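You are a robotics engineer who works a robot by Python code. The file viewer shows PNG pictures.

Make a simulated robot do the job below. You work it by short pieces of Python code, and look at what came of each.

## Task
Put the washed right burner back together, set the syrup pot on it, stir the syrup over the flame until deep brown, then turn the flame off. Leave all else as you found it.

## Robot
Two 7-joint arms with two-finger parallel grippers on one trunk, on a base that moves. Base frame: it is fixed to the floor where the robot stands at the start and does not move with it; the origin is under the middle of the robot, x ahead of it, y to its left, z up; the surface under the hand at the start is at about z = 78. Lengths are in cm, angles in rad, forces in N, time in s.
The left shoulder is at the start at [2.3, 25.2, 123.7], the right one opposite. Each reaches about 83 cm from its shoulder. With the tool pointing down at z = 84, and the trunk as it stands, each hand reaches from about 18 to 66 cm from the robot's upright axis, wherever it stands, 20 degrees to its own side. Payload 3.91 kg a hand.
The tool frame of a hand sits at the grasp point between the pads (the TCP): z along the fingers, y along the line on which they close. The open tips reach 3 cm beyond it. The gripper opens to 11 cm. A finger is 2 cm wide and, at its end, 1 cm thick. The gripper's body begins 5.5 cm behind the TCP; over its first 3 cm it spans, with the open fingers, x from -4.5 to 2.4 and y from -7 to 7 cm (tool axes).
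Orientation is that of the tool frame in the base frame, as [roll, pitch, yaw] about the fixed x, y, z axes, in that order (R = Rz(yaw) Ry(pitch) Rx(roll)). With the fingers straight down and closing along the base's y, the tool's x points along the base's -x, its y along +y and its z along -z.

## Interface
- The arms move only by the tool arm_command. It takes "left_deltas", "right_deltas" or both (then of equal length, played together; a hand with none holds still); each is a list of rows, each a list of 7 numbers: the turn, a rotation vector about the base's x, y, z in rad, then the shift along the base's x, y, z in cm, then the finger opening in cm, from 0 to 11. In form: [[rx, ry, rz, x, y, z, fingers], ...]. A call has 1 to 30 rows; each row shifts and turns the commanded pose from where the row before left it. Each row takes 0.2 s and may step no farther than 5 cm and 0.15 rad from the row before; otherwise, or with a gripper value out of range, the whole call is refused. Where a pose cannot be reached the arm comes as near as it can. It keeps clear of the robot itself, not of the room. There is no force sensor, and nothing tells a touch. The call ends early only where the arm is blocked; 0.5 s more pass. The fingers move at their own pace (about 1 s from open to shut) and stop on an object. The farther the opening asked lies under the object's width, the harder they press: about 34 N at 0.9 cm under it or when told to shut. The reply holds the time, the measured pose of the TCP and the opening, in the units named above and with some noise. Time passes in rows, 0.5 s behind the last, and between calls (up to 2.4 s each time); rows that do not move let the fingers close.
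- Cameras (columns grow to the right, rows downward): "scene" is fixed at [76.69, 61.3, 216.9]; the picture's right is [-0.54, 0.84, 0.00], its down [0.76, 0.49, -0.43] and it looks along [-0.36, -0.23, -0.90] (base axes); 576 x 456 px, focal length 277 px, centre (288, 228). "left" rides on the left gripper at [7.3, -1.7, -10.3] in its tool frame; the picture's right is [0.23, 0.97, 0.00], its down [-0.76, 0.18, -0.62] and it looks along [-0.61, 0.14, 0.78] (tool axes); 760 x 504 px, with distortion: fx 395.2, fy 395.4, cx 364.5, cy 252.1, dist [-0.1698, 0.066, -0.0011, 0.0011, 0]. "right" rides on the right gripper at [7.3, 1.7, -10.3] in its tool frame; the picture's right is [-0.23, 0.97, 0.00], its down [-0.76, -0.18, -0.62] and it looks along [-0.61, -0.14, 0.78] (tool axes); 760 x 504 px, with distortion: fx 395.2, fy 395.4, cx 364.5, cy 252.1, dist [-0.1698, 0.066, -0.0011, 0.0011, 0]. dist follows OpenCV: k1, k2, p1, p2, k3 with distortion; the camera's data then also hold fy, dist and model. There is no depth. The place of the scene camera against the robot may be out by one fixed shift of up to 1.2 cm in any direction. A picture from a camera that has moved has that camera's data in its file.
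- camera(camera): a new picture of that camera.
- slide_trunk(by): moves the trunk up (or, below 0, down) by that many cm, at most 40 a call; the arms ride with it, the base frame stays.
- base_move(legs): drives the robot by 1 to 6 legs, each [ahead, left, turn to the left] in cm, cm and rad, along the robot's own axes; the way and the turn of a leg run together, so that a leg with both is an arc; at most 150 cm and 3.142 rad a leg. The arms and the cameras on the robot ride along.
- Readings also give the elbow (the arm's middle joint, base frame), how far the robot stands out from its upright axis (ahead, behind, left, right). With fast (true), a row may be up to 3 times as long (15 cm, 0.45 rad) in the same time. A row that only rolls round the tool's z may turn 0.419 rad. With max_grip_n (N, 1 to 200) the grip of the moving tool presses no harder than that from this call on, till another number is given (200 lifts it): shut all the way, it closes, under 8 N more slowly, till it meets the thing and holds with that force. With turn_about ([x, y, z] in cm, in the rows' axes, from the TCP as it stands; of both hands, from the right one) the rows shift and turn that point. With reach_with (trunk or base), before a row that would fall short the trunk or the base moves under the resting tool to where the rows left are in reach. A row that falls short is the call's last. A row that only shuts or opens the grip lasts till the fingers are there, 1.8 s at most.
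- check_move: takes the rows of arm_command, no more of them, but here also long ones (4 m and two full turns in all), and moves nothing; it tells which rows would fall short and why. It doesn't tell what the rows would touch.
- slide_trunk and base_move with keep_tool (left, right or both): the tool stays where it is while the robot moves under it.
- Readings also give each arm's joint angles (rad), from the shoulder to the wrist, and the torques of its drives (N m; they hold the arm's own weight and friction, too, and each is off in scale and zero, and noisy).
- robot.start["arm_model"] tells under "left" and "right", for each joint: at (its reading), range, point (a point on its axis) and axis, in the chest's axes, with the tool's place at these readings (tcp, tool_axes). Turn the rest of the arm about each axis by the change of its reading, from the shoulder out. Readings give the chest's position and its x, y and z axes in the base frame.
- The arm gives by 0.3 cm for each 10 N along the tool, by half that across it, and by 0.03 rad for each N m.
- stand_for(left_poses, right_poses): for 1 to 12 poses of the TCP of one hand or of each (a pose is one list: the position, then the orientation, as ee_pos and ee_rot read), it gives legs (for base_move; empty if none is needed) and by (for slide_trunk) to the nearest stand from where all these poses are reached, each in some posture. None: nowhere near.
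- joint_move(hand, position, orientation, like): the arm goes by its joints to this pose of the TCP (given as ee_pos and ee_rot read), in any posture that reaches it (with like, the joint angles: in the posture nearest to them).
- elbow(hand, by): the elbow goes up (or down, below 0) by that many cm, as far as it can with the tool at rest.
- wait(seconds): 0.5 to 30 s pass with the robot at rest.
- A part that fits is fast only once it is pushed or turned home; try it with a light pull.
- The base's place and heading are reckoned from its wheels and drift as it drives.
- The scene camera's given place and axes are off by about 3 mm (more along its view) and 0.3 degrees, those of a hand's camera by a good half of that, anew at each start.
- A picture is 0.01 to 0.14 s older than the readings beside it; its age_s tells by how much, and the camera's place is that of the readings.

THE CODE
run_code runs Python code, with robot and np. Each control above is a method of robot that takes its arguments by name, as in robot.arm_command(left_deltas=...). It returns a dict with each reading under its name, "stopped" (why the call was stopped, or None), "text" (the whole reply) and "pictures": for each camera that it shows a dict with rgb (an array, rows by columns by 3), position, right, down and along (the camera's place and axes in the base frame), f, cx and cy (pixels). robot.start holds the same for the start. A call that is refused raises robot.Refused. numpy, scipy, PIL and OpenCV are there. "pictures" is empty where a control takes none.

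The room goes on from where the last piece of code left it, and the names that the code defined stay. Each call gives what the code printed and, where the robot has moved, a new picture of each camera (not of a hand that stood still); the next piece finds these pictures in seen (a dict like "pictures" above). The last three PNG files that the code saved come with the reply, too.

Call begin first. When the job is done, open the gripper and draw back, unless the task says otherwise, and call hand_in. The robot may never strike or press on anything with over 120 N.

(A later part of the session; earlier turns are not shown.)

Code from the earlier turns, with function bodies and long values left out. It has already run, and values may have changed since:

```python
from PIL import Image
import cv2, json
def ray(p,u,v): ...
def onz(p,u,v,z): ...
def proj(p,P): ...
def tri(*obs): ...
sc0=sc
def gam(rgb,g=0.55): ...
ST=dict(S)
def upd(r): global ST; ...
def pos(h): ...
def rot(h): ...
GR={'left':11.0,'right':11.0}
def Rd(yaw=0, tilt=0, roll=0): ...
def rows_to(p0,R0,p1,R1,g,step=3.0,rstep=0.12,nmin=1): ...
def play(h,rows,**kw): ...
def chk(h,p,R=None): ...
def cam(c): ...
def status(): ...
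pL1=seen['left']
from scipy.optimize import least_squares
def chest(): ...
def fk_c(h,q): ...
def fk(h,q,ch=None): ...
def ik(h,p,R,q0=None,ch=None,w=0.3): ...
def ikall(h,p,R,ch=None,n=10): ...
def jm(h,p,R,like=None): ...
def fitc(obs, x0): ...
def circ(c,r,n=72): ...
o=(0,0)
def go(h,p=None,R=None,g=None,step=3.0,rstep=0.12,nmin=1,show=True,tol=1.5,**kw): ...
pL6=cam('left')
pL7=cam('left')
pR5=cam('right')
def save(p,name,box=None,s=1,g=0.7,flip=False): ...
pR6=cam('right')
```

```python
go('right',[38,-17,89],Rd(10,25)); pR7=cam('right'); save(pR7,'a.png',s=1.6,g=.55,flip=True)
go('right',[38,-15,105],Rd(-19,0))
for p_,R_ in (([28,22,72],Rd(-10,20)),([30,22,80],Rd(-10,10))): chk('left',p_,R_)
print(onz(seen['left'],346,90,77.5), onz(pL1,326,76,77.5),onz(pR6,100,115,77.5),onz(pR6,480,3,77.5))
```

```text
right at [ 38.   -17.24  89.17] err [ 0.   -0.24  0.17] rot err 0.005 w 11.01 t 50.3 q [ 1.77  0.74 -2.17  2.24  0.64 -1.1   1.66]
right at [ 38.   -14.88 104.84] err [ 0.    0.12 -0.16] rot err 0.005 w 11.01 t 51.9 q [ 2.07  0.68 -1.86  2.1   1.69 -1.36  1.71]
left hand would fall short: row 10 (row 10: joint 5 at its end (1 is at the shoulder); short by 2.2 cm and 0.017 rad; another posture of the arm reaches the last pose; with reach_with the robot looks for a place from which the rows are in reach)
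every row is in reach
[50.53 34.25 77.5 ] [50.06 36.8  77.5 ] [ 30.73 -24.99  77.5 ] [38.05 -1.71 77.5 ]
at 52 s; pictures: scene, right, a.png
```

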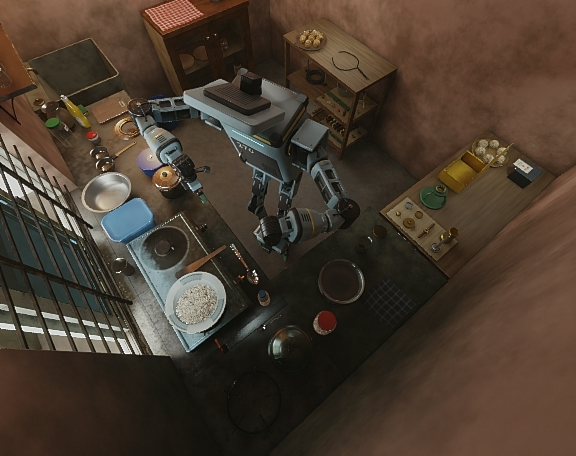

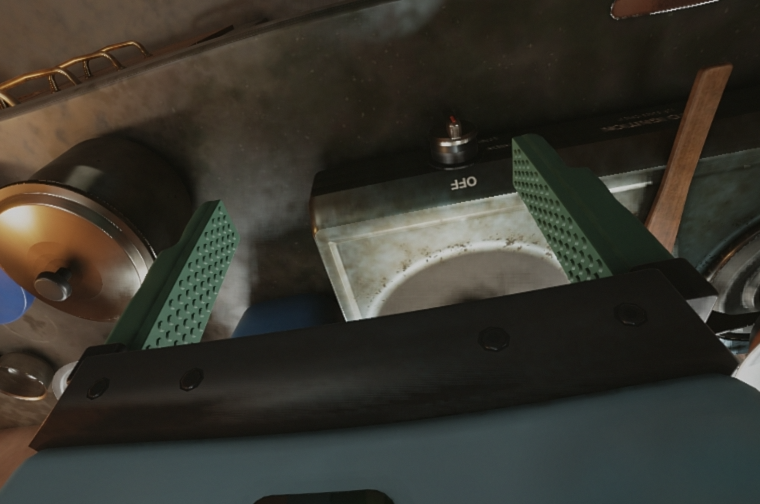

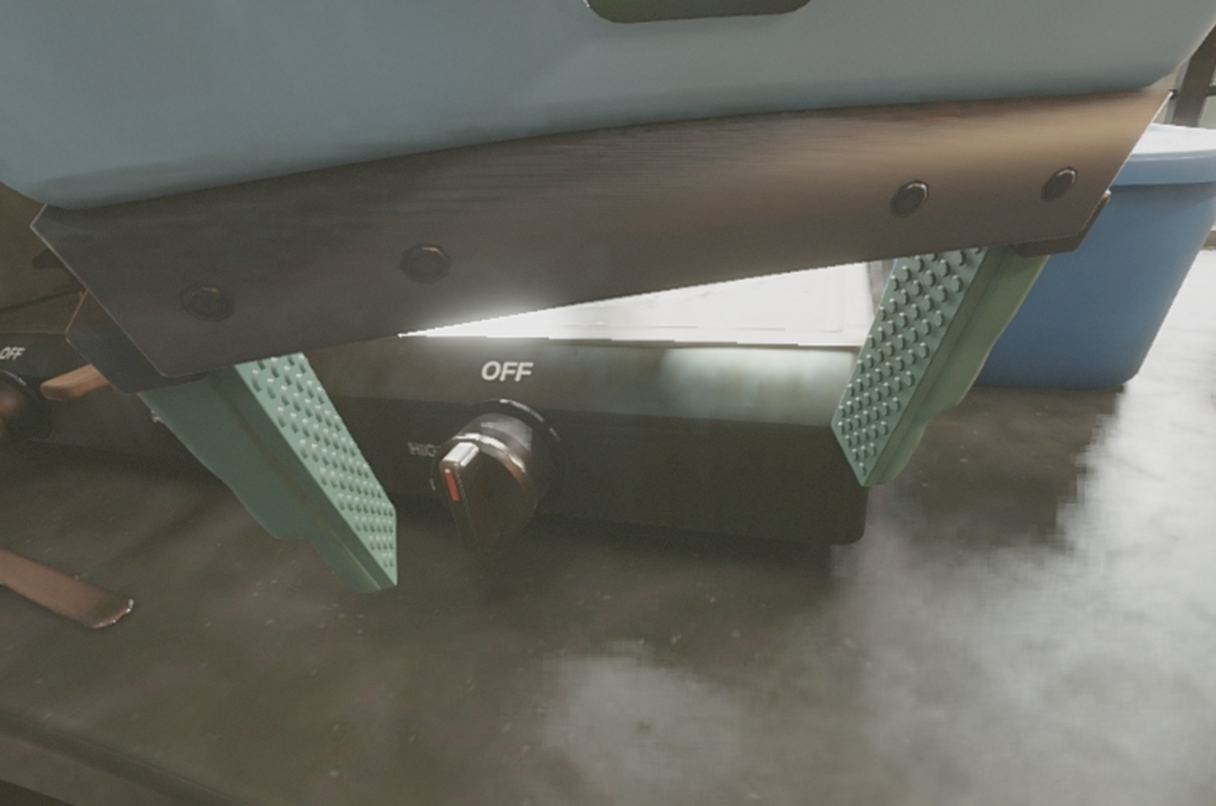

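```python
def F(u,v,s=1.6): return (759.5-(u+.5)/s, 503.5-(v+.5)/s)
pR8=seen['right']
print('red top',tri((pR6,*F(566,440)),(pR7,*F(448,471))))
print('red bot',tri((pR6,*F(568,462)),(pR7,*F(455,501))))
print('fin bot',tri((pR6,*F(572,498)),(pR7,*F(476,549))))
print('fin top back',tri((pR6,*F(561,409)),(pR7,*F(468,445))))
print('OFF',tri((pR6,*F(545,331)),(pR7,*F(507,371)),(pR8,463,183)))
print('stove bottom corner',tri((pR6,*F(828,402)),(pR7,*F(860,541))))
print('spoon end',tri((pR6,*F(200,705)),(pR7,*F(132,605))))
print('spat end',tri((pR6,*F(3,503)),(pR7,*F(45,388)),(pR8,715,66)))
go('left',[30,24,100],Rd(-10,5))
go('left',[30,22,80],Rd(-10,10)); pL8=cam('left'); save(pL8,'a.png',s=1.6,g=.5,flip=True)
```

```text
red top (array([ 44.85, -10.66,  84.32]), [0.05, 0.05])
red bot (array([ 44.88, -10.62,  83.1 ]), [0.02, 0.02])
fin bot (array([ 45.28, -10.71,  80.57]), [0.05, 0.05])
fin top back (array([ 46.19, -11.15,  84.54]), [0.0, 0.0])
OFF (array([ 49.66, -12.22,  85.72]), [0.06, 0.05, 0.11])
stove bottom corner (array([ 44.68, -24.86,  79.48]), [0.14, 0.14])
spoon end (array([45.54,  5.28, 78.52]), [0.17, 0.17])
spat end (array([49.15,  6.95, 87.55]), [0.39, 0.2, 0.28])
left at [29.97 23.88 99.81] err [-0.03 -0.12 -0.19] rot err 0.006 w 11.01 t 53.8 q [ 1.44  1.11 -1.36  2.49 -1.85  1.59 -1.96]
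left at [29.88 21.99 80.31] err [-0.12 -0.01  0.31] rot err 0.005 w 11.01 t 55.7 q [ 1.07  0.96 -1.63  2.21 -2.5   1.26 -1.91]
at 56 s; pictures: scene, left, a.png
```

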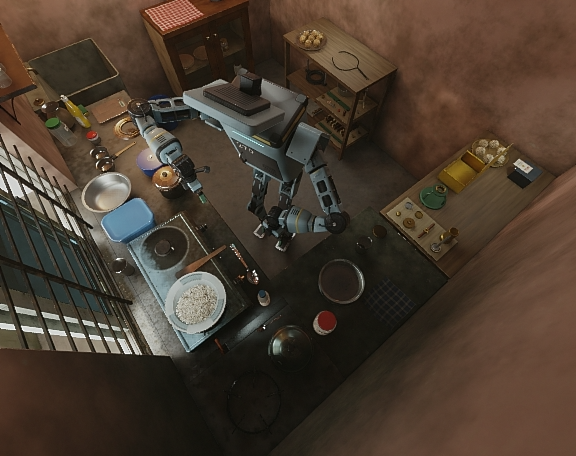

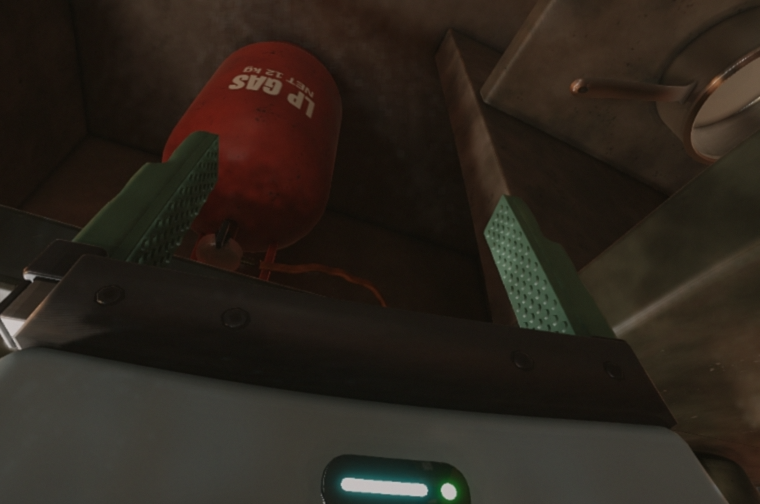

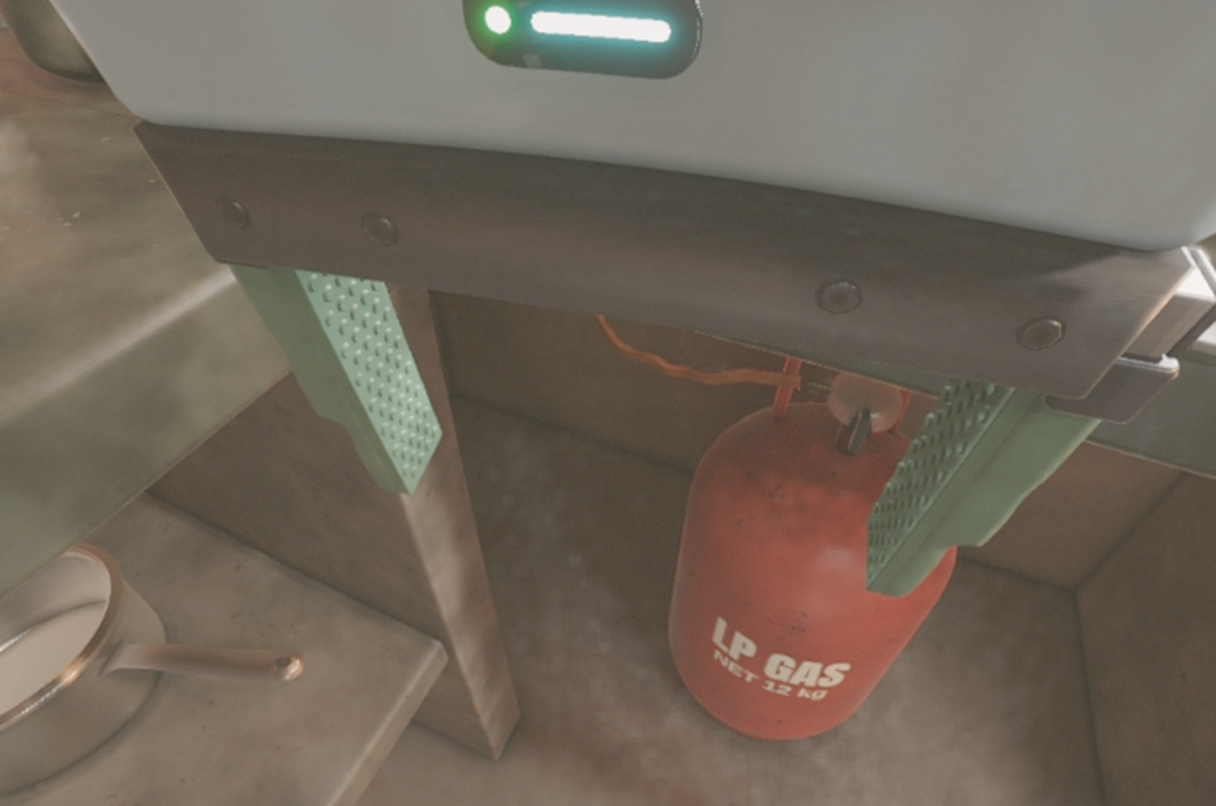

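```python
go('left',[31,19,74],Rd(-15,10)); pL9=cam('left'); save(pL9,'a.png',s=1.6,g=.5,flip=True)
save(pL8,'b.png',(180,200,290,290),9,.45,True)
go('left',[30,22,82],Rd(-10,10))
go('left',[36,30,108],Rd(0,0))
```

```text
left at [30.96 18.98 73.79] err [-0.04 -0.02 -0.21] rot err 0.006 w 11.01 t 56.7 q [ 1.01  0.8  -1.67  1.98 -2.56  1.16 -1.98]
left at [29.91 22.09 82.28] err [-0.09  0.09  0.28] rot err 0.006 w 11.01 t 57.8 q [ 1.09  0.98 -1.6   2.26 -2.46  1.29 -1.92]
left at [ 36.11  29.84 107.94] err [ 0.11 -0.16 -0.06] rot err 0.006 w 11.01 t 60.1 q [ 1.6   1.16 -1.21  2.22 -1.54  1.76 -2.1 ]
at 60 s; pictures: scene, left, a.png, b.png
```

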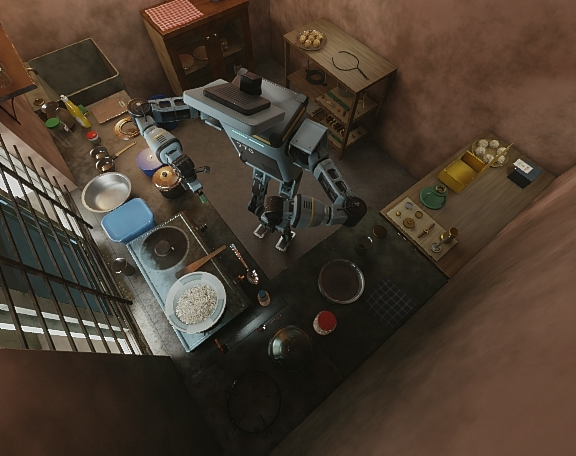

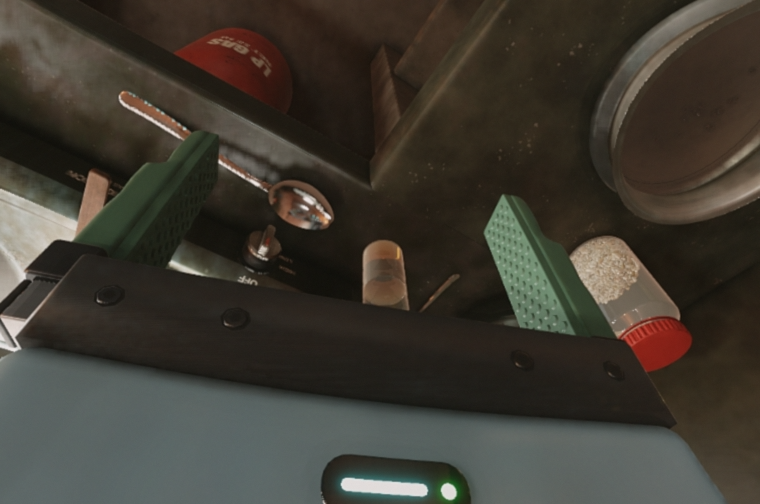

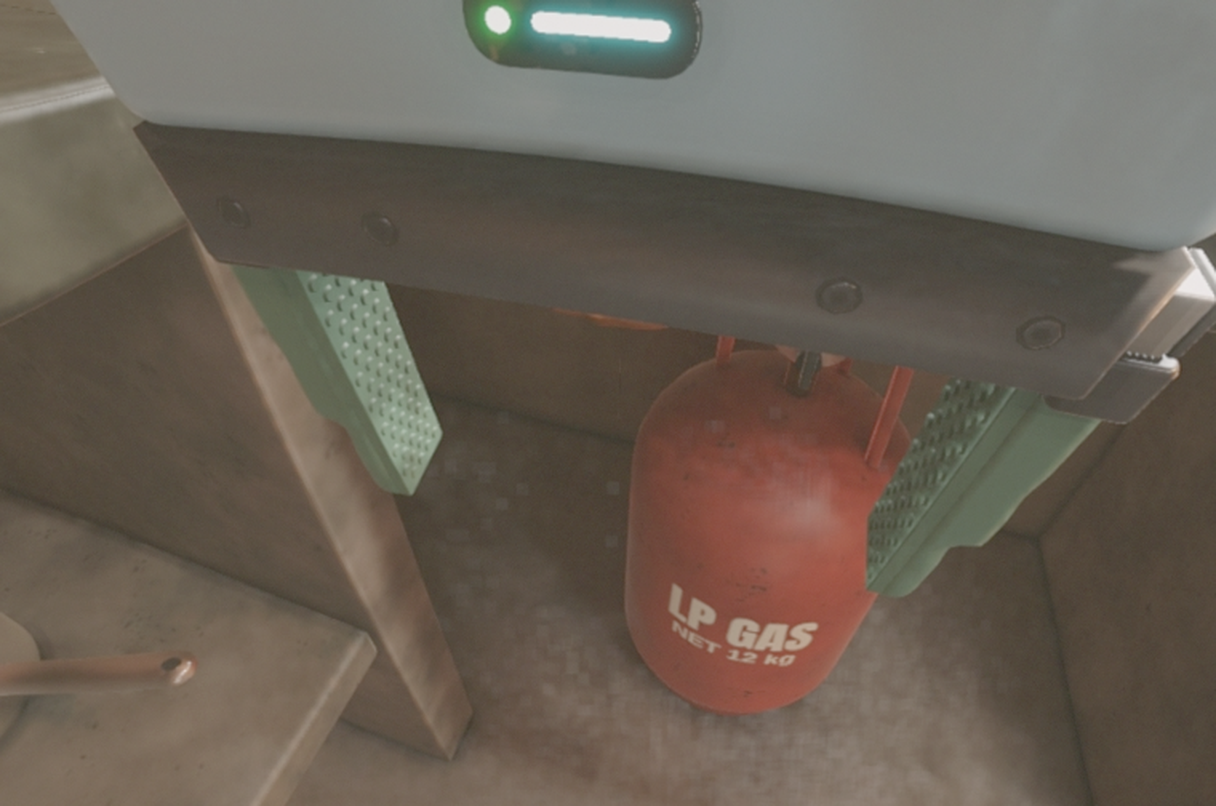

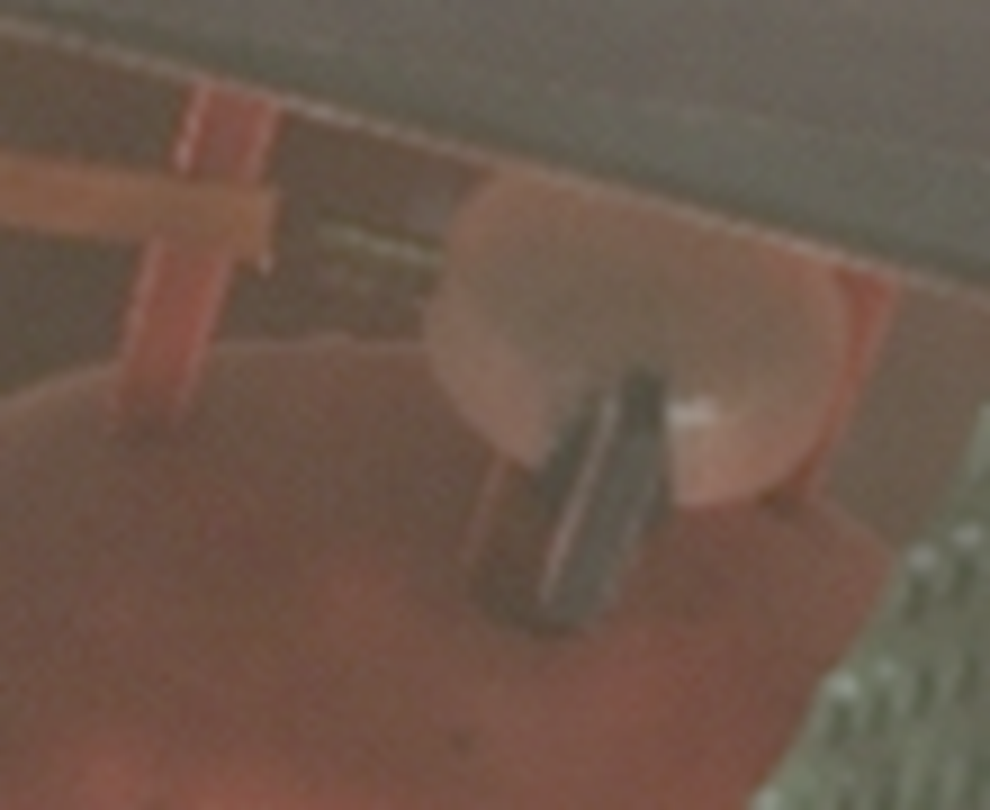

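```python
print('bucket',onz(sc0,158,103,28),onz(sc0,165,120,0))
go('right',[38,-22,112],Rd(0,0))
go('left',[36,30,112],Rd(0,0))
def bm(legs,**kw):
    r=upd(robot.base_move(legs=[[float(x) for x in l] for l in legs],**kw)); print('base',ST['robot x, y, heading'],'L',pos('left'),'R',pos('right'),'t',ST['t']); return r
def bto(x,y,h,**kw):
    # turn to heading h (deg) then go straight to x,y
    x0,y0,h0=ST['robot x, y, heading']; h=np.radians(h); legs=[]
    if abs(h-h0)>0.01: legs.append([0,0,h-h0])
    else: h=h0
    d=np.array([x-x0,y-y0]); a=d@[np.cos(h),np.sin(h)]; l=d@[-np.sin(h),np.cos(h)]
    if np.hypot(a,l)>0.3: legs.append([a,l,0])
    return bm(legs,**kw)
TH=-18.3
U=np.array([np.cos(np.radians(TH)),np.sin(np.radians(TH)),0]);V=np.array([-U[1],U[0],0]);Z=np.array([0,0,1.])
def W(u,v,z=0): return u*U+v*V+z*Z
def uv(p): p=np.array(p,float); return np.array([p[:2]@U[:2],p[:2]@V[:2]]+list(p[2:3]))
p=W(0,-58); bto(p[0],p[1],TH)
status()
```

```text
bucket [ -44.17 -165.79   28.  ] [ -47.35 -174.86   -0.  ]
right at [ 38.03 -22.06 111.92] err [ 0.03 -0.06 -0.08] rot err 0.004 w 11.01 t 61.5 q [ 2.18  0.9  -1.77  2.13  1.82 -1.54  1.2 ]
left at [ 36.06  30.07 111.88] err [ 0.06  0.07 -0.12] rot err 0.007 w 11.01 t 62.4 q [ 1.67  1.14 -1.16  2.19 -1.44  1.84 -2.08]
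base [-17.69, -55.3, -0.307] L [ 25.95 -37.47 112.  ] R [ 11.96 -87.65 111.97] t 69.0
t 69.0
left_ee_pos [25.95, -37.47, 112.0]
left_ee_rot [3.139, -0.005, 2.841]
left_gripper_width 11.01
left_joint angles [1.676, 1.134, -1.157, 2.187, -1.443, 1.845, -2.077]
left_joint torques [11.8, 2.03, 7.19, -1.24, -0.07, 0.14, -0.04]
left_elbow [16.77, -9.41, 122.48]
right_ee_pos [11.96, -87.65, 111.97]
right_ee_rot [-3.14, -0.002, 2.831]
right_gripper_width 11.01
right_joint angles [2.182, 0.904, -1.766, 2.129, 1.819, -1.538, 1.203]
right_joint torques [14.2, -2.78, 7.02, -1.47, 0.03, -0.08, 0.02]
right_elbow [-9.81, -109.73, 131.05]
trunk travel left (down, up) [-48.7, 2.7]
robot x, y, heading [-17.69, -55.3, -0.307]
stands out [42.8, 28.0, 61.5, 56.4]
chest position [-16.96, -55.43, 123.86]
chest axes [[0.927, -0.2918, -0.2356], [0.3002, 0.9539, -0.0003], [0.2249, -0.0705, 0.9718]]
right joints allow a turn about the tool's z of [1.745, -4.189]
left joints allow a turn about the tool's z of [0.873, -5.061]
taken 
left hand out of reach, approached as far as the arm can row 1 (row 1: joint 2, 7 at its end (1 is at the shoulder); short by 2.0 cm and 0.035 rad)
at 69 s; pictures: scene, right, left
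```

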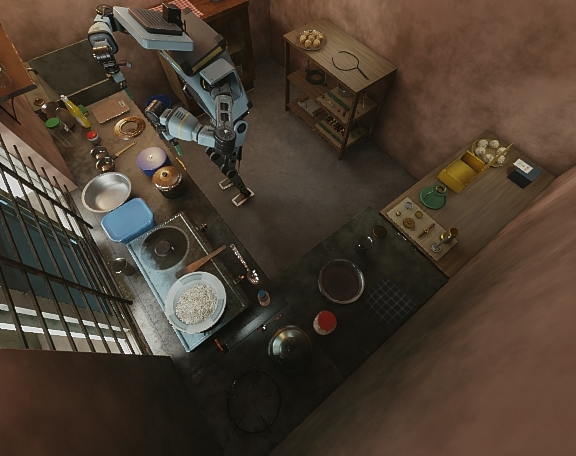

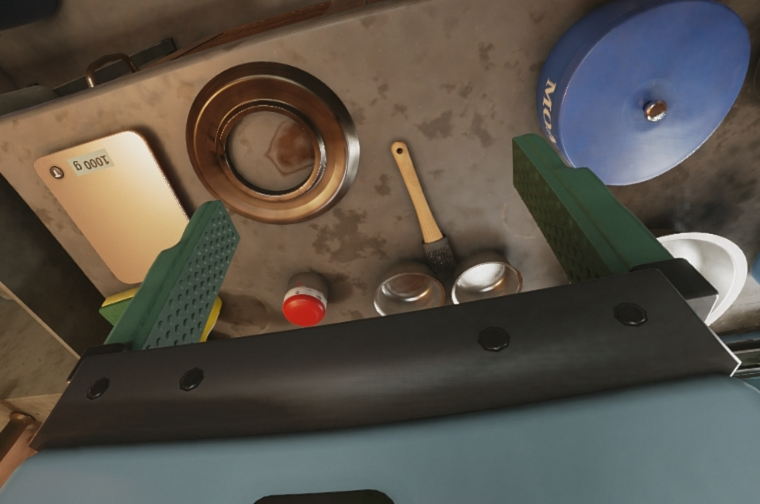

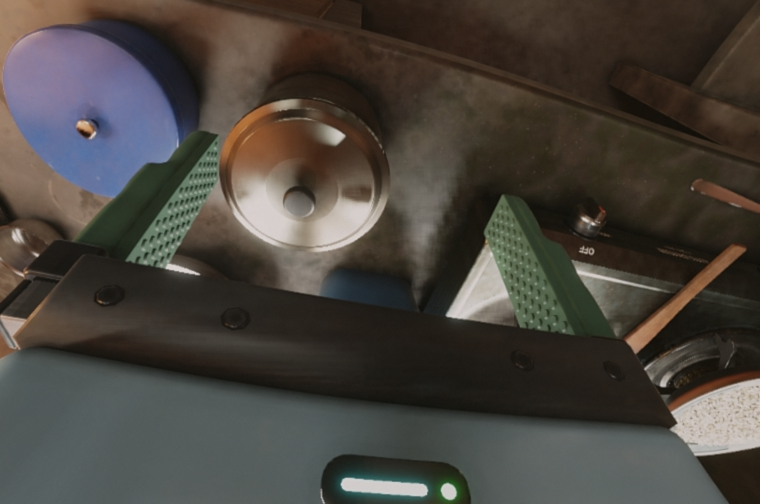

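```python
t1=seen['right']
go('right',[12,-101,97],Rd(TH,-12)); t2=cam('right'); save(t2,'a.png',s=1.6,g=.7)
go('right',W(33,-93,90),Rd(TH,10)); t3=cam('right'); save(t3,'b.png',s=1.6,g=.7)
save(t1,'c.png',(170,45,380,240),5,.7)
```

```text
right at [  12.08 -100.86   96.91] err [ 0.08  0.14 -0.09] rot err 0.005 w 11.01 t 70.9 q [ 1.91  1.03 -1.93  1.78  1.71 -1.44  0.72]
right at [  2.08 -98.82  90.01] err [-0.05 -0.16  0.01] rot err 0.008 w 11.01 t 72.4 q [ 1.74  1.4  -2.04  2.31  1.   -1.1   1.08]
at 72 s; pictures: scene, right, a.png, b.png, c.png
```

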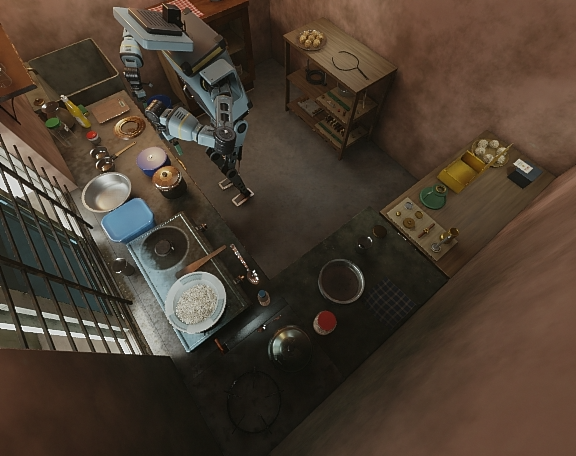

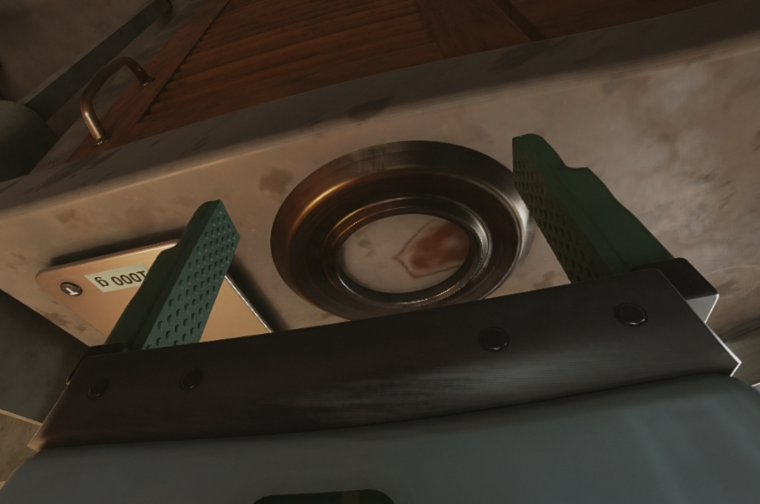

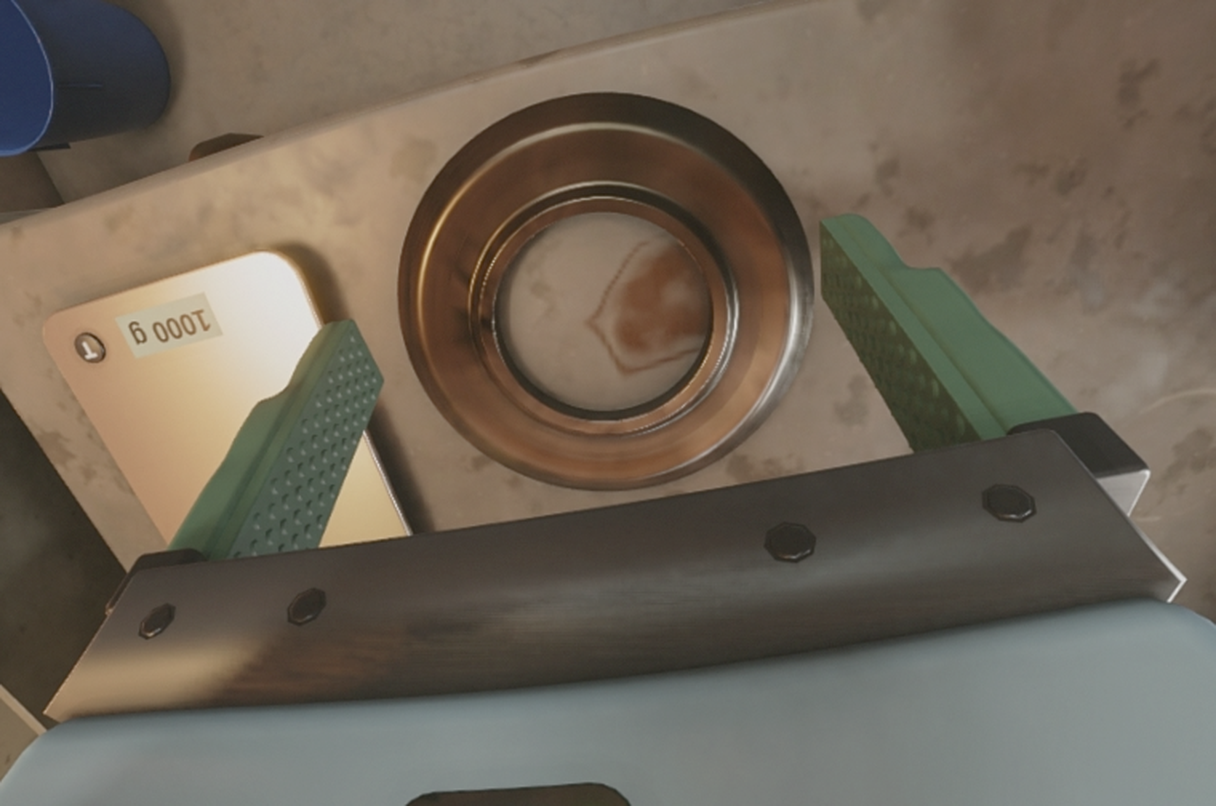

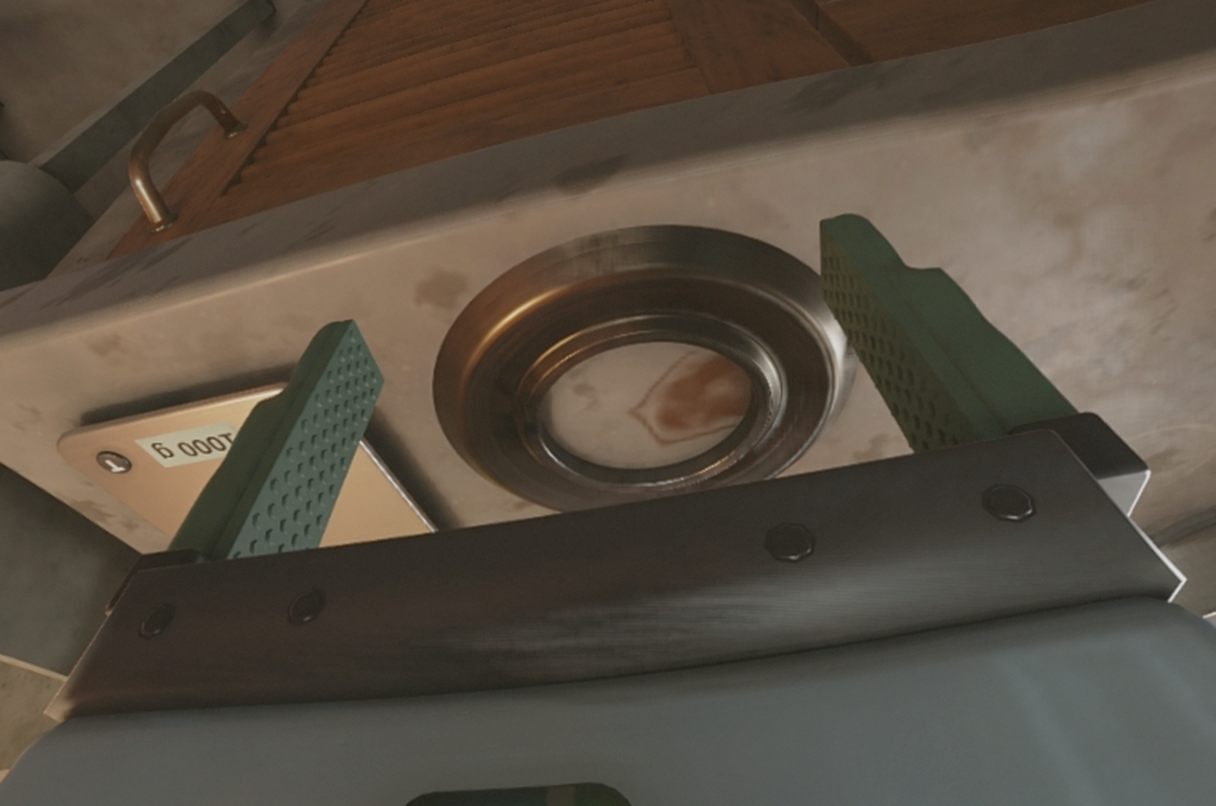

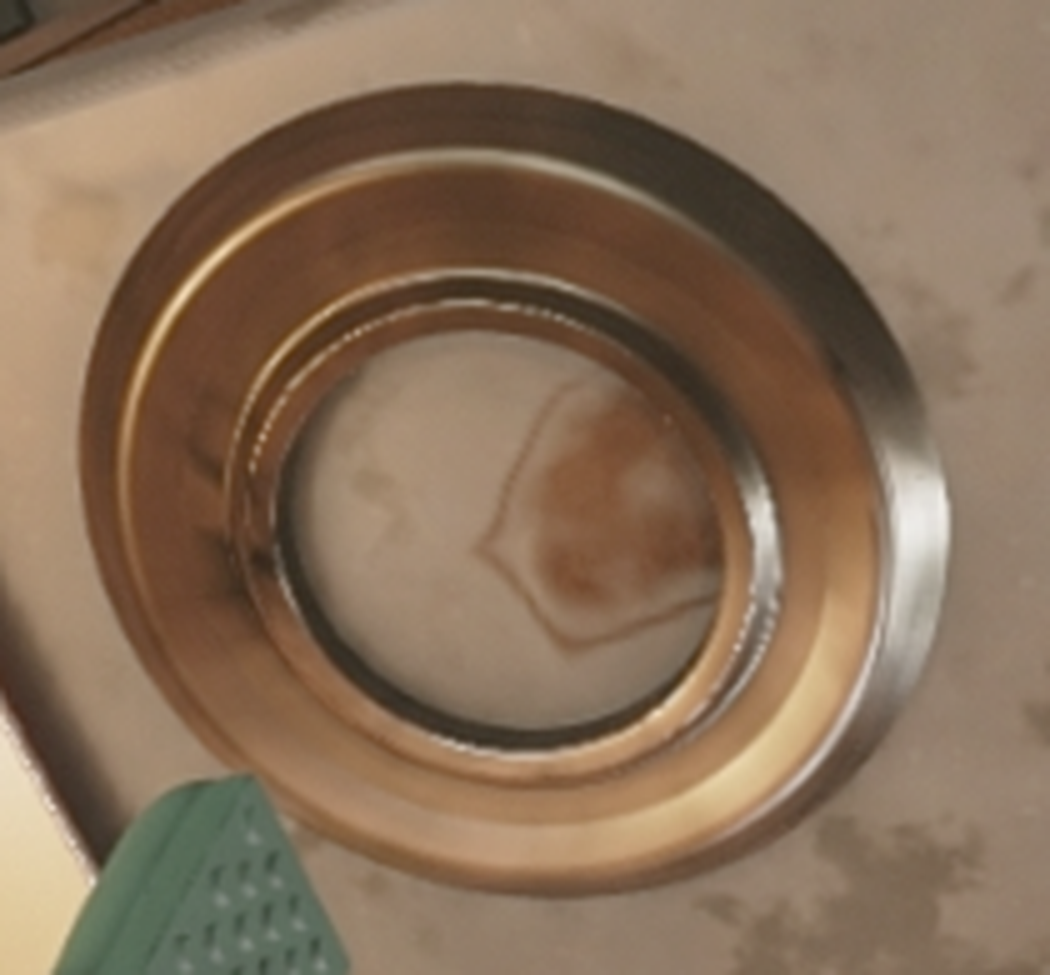

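```python
o1=(170,45)
tout=fitc([(t2,[(398,290),(605,92),(814,290),(605,490),(465,150),(750,150),(462,432),(750,435)],1.6,o),(t3,[(433,385),(665,224),(500,270),(810,268),(550,508),(855,365)],1.6,o),(t1,[(79,440),(480,82),(950,520),(570,897)],5,o1)],[15,-103,78,10])
tin=fitc([(t2,[(495,312),(603,212),(713,315),(605,420)],1.6,o),(t3,[(537,415),(655,341),(757,395),(640,482)],1.6,o),(t1,[(275,520),(478,331),(723,555),(520,750)],5,o1)],[15,-103,79,5])
tmid=fitc([(t2,[(420,290),(603,125)],1.6,o),(t3,[(660,273),(465,385),(833,370)],1.6,o),(t1,[(125,460),(470,155),(880,540)],5,o1)],[15,-103,79,8])
tm2=fitc([(t2,[(470,305),(603,183),(738,310),(605,436)],1.6,o),(t3,[(660,315),(515,400),(780,390)],1.6,o),(t1,[(228,500),(480,272),(780,550),(540,788)],5,o1)],[15,-103,79,6])
print('stain tip',tri((t2,588/1.6,322/1.6),(t3,628/1.6,413/1.6),(t1,170+475/5,45+548/5)))
print('stain tip',tri((t2,622/1.6,374/1.6),(t3,662/1.6,445/1.6),(t1,170+570/5,45+652/5)))
```

```text
circle [  16.9  -103.57   77.88   10.64] rms 0.077
circle [  16.86 -103.56   78.91    5.42] rms 0.037
circle [  16.72 -103.43   79.16    9.09] rms 0.073
circle [  16.84 -103.53   78.69    6.65] rms 0.045
stain tip (array([  16.71, -104.39,   78.09]), [0.01, 0.08, 0.08])
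stain tip (array([  20.21, -104.24,   77.97]), [0.15, 0.06, 0.14])
at 72 s; pictures: none, as the robot has not moved
```

```python
TC=np.array([16.87,-103.56,0])
G=TC+8.0*V
go('right',G+Z*90,Rd(TH,0),g=8)
go('right',G+Z*83.5,Rd(TH,0),g=8,step=2)
def settle(h,p,R,n=2,**kw):
    for i in range(n):
        if np.linalg.norm(pos(h)-p)<0.08 and i>0: break
        go(h,p,R,nmin=2,**kw)
settle('right',G+Z*83.5,Rd(TH,0))
t4=cam('right')
def overlay(p,name,curves,box=None,s=1.6,g=.7,flip=False):
    im=cv2.resize(gam(p['rgb'],g),None,fx=s,fy=s,interpolation=cv2.INTER_CUBIC)
    for c in curves:
        for q in proj(p,c):
            if np.all(np.abs(q)<3000): cv2.circle(im,(int(round((q[0]+.5)*s-.5)),int(round((q[1]+.5)*s-.5))),1,(0,255,255),-1)
    im=Image.fromarray(im)
    if box: im=im.crop([int(b*s) for b in box])
    if flip: im=im.rotate(180)
    im.save(name)
overlay(t4,'a.png',[circ(tout[:3],tout[3]),circ(tin[:3],tin[3])])
```

```text
right at [ 19.37 -96.12  90.14] err [-0.01 -0.16  0.14] rot err 0.010 w 7.99 t 74.0 q [ 1.78  0.82 -1.95  1.68  1.51 -1.18  0.89]
right at [ 19.35 -95.82  83.29] err [-0.03  0.14 -0.21] rot err 0.004 w 7.99 t 75.2 q [ 1.64  0.76 -1.96  1.57  1.42 -1.06  0.89]
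right at [ 19.39 -95.92  83.41] err [ 0.01  0.04 -0.09] rot err 0.006 w 7.99 t 76.2 q [ 1.65  0.75 -1.99  1.56  1.44 -1.04  0.88]
right at [ 19.46 -95.92  83.69] err [0.08 0.04 0.19] rot err 0.003 w 7.99 t 76.7 q [ 1.65  0.75 -1.99  1.56  1.44 -1.05  0.88]
at 77 s; pictures: scene, right, a.png
```

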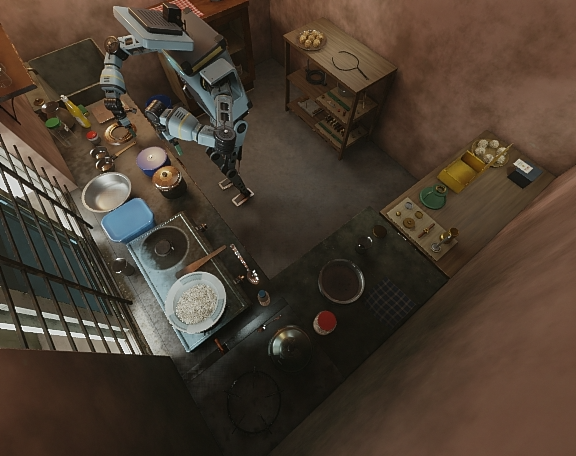

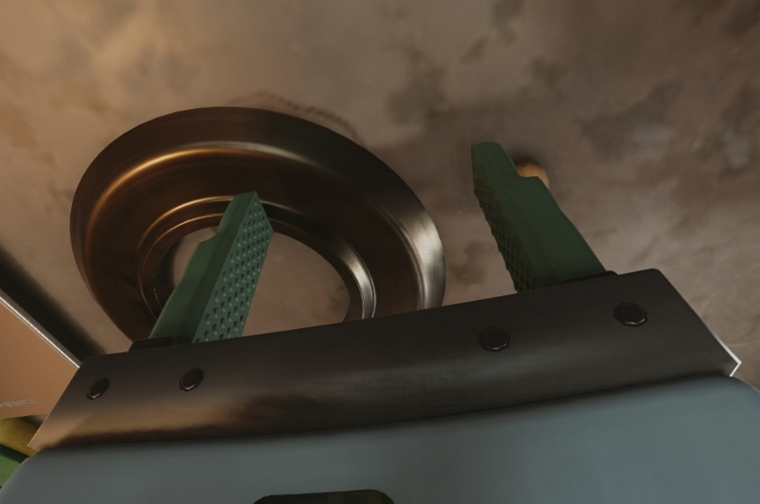

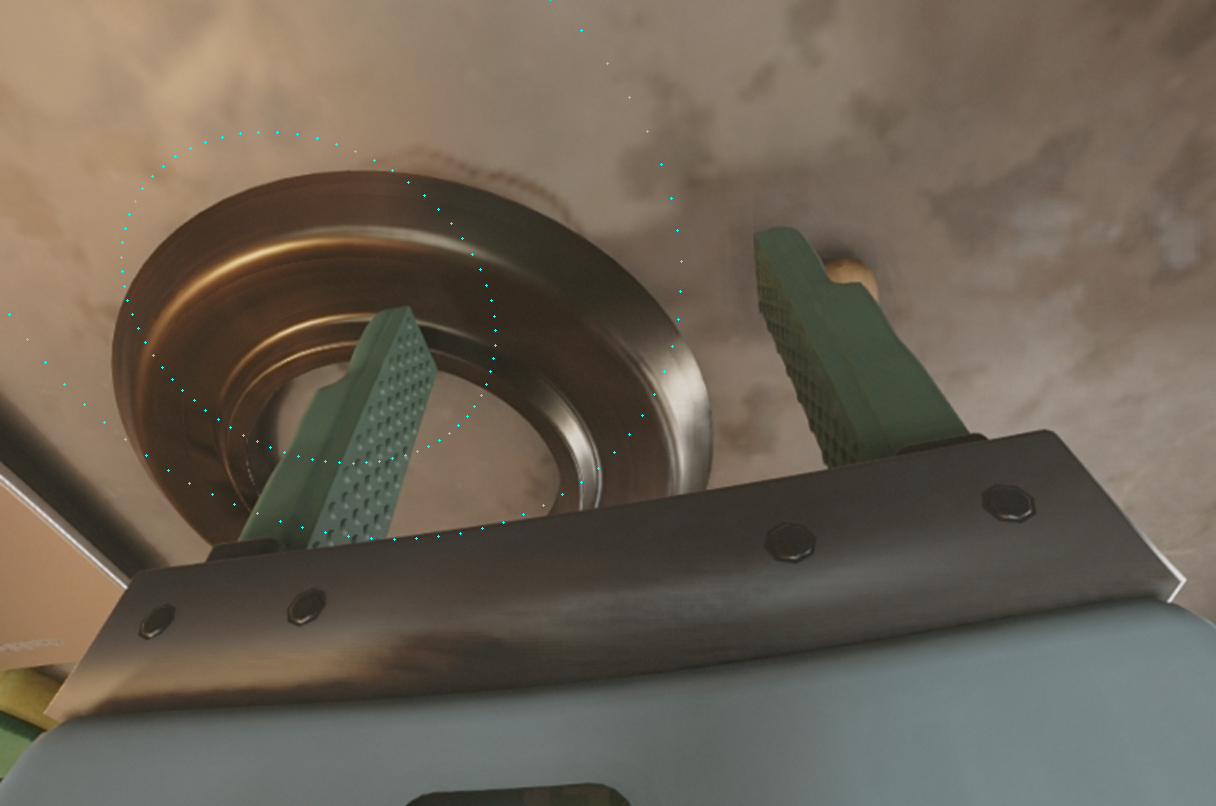

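```python
sc1=seen['scene']
go('right',G+Z*92,Rd(TH,0))
go('right',[18,-103,97],Rd(TH,-12)); t5=cam('right'); save(t5,'a.png',s=1.6,g=.7)
a=np.hstack([sc0['rgb'][80:200,60:180],sc1['rgb'][80:200,60:180]]); Image.fromarray(a).resize((1440,720),Image.LANCZOS).save('b.png')
```

```text
right at [ 19.47 -96.04  91.97] err [ 0.09 -0.08 -0.03] rot err 0.007 w 7.99 t 77.8 q [ 1.78  0.83 -1.92  1.69  1.51 -1.22  0.89]
right at [  17.86 -103.03   97.03] err [-0.14 -0.03  0.03] rot err 0.002 w 7.99 t 78.9 q [ 1.86  0.88 -1.89  1.49  1.75 -1.47  0.59]
at 79 s; pictures: scene, right, a.png, b.png
```

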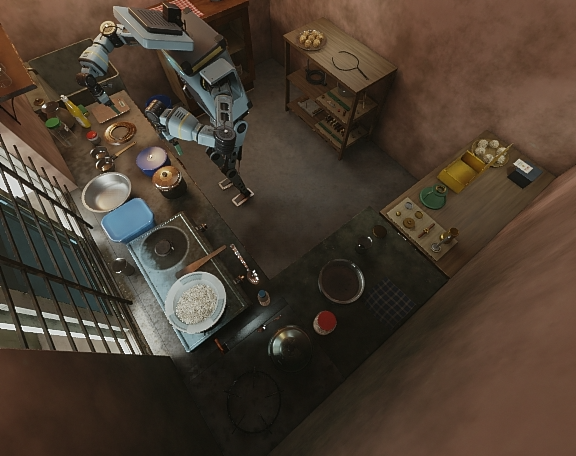

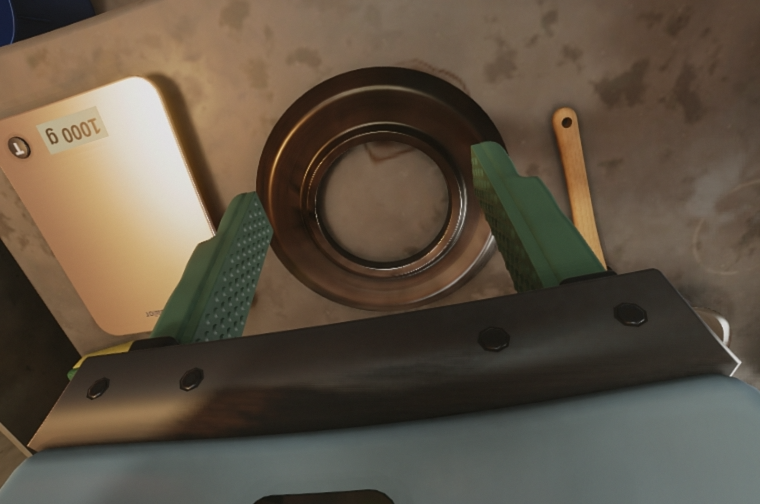

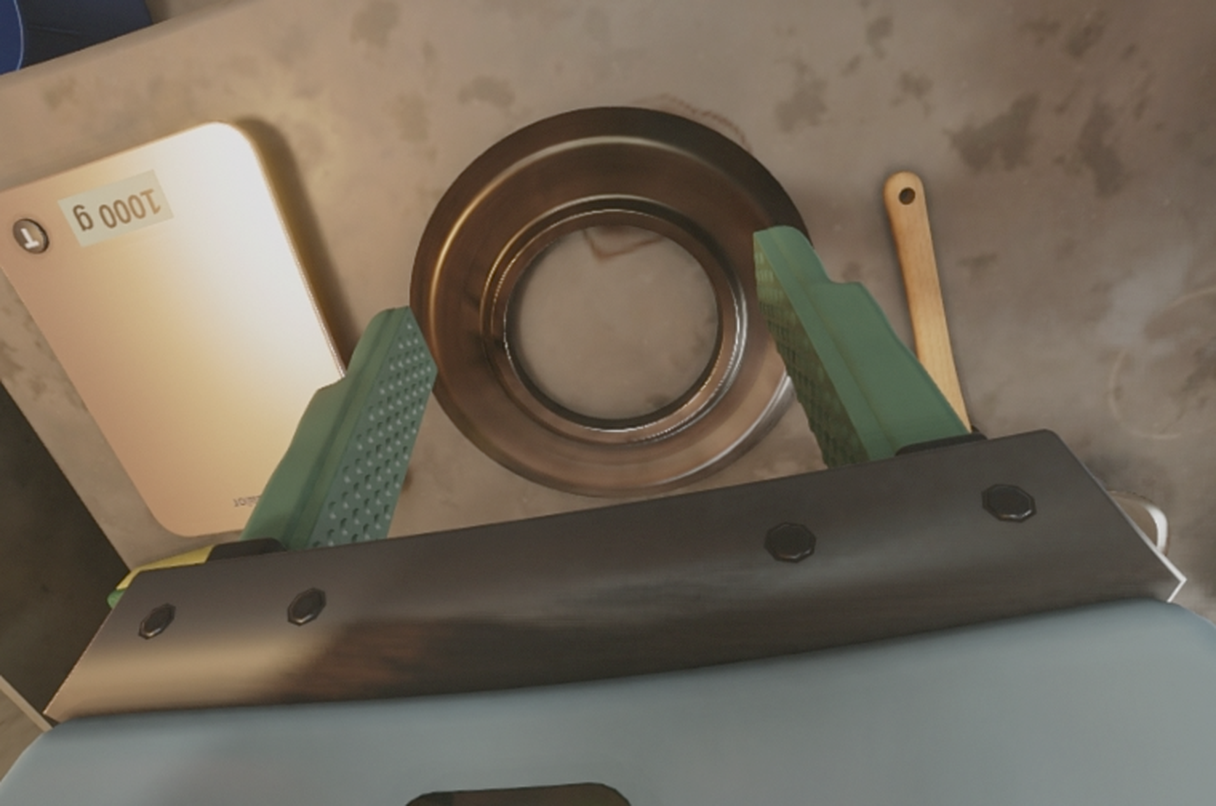

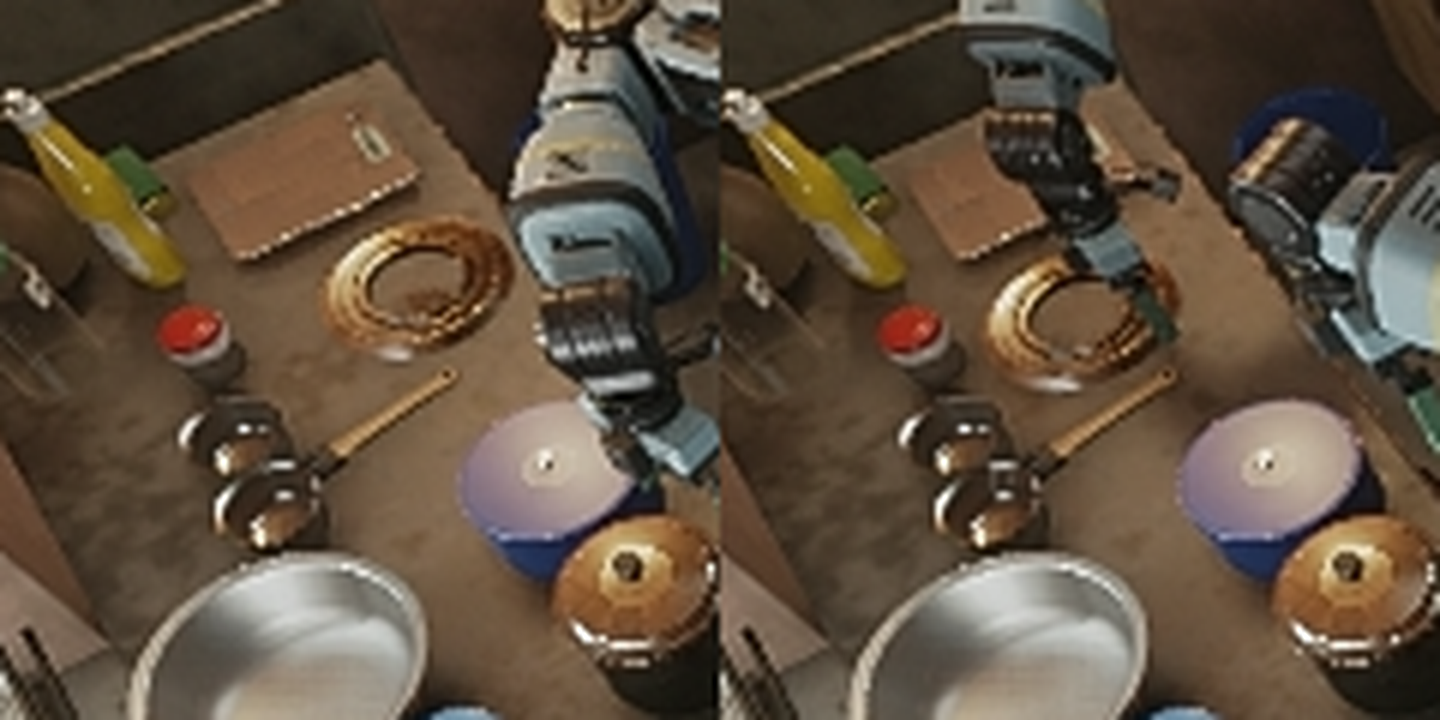

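```python
def fitfix(obs,x0,z,r):
    P=[]
    for p,pts,s,off in obs:
        for u,v in pts: P.append(onz(p,(u+.5)/s-.5+off[0],(v+.5)/s-.5+off[1],z)[:2])
    P=np.array(P); s=least_squares(lambda x:np.linalg.norm(P-x,axis=1)-r,x0[:2]); print('centre',s.x,'res',s.fun); return np.r_[s.x,0]
c1=fitfix([(t5,[(410,290),(612,106),(615,497),(470,165),(750,160),(470,440),(750,445)],1.6,o)],[23,-105],77.9,10.64)
c2=fitfix([(t5,[(505,322),(612,223),(722,325),(615,428)],1.6,o)],[23,-105],78.91,5.42)
c3=fitfix([(t4,[(112,360),(360,171),(713,440),(600,252),(200,215),(165,500)],1.6,o)],[23,-105],77.9,10.64)
TC=(c1+c2)/2
G=TC+8.0*V
go('right',G+Z*90,Rd(TH,0),g=7.5)
go('right',G+Z*83.5,Rd(TH,0),step=2)
t6=cam('right')
overlay(t6,'a.png',[circ(TC+Z*77.9,tout[3]),circ(TC+Z*78.91,tin[3])])
```

```text
centre [  23.41 -105.6 ] res [-0.1  -0.02 -0.07 -0.12 -0.19 -0.12 -0.21]
centre [  23.39 -105.51] res [-0.02  0.   -0.02 -0.  ]
centre [  23.37 -105.66] res [ 0.    0.03  0.13  0.01 -0.03  0.15]
right at [ 26.03 -97.9   89.85] err [ 0.12  0.06 -0.15] rot err 0.003 w 7.52 t 80.1 q [ 1.74  0.66 -1.9   1.35  1.59 -1.19  0.71]
right at [ 25.85 -97.96  83.5 ] err [-0.06  0.    0.  ] rot err 0.003 w 7.52 t 81.2 q [ 1.62  0.6  -1.93  1.23  1.57 -1.08  0.67]
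at 81 s; pictures: scene, right, a.png
```

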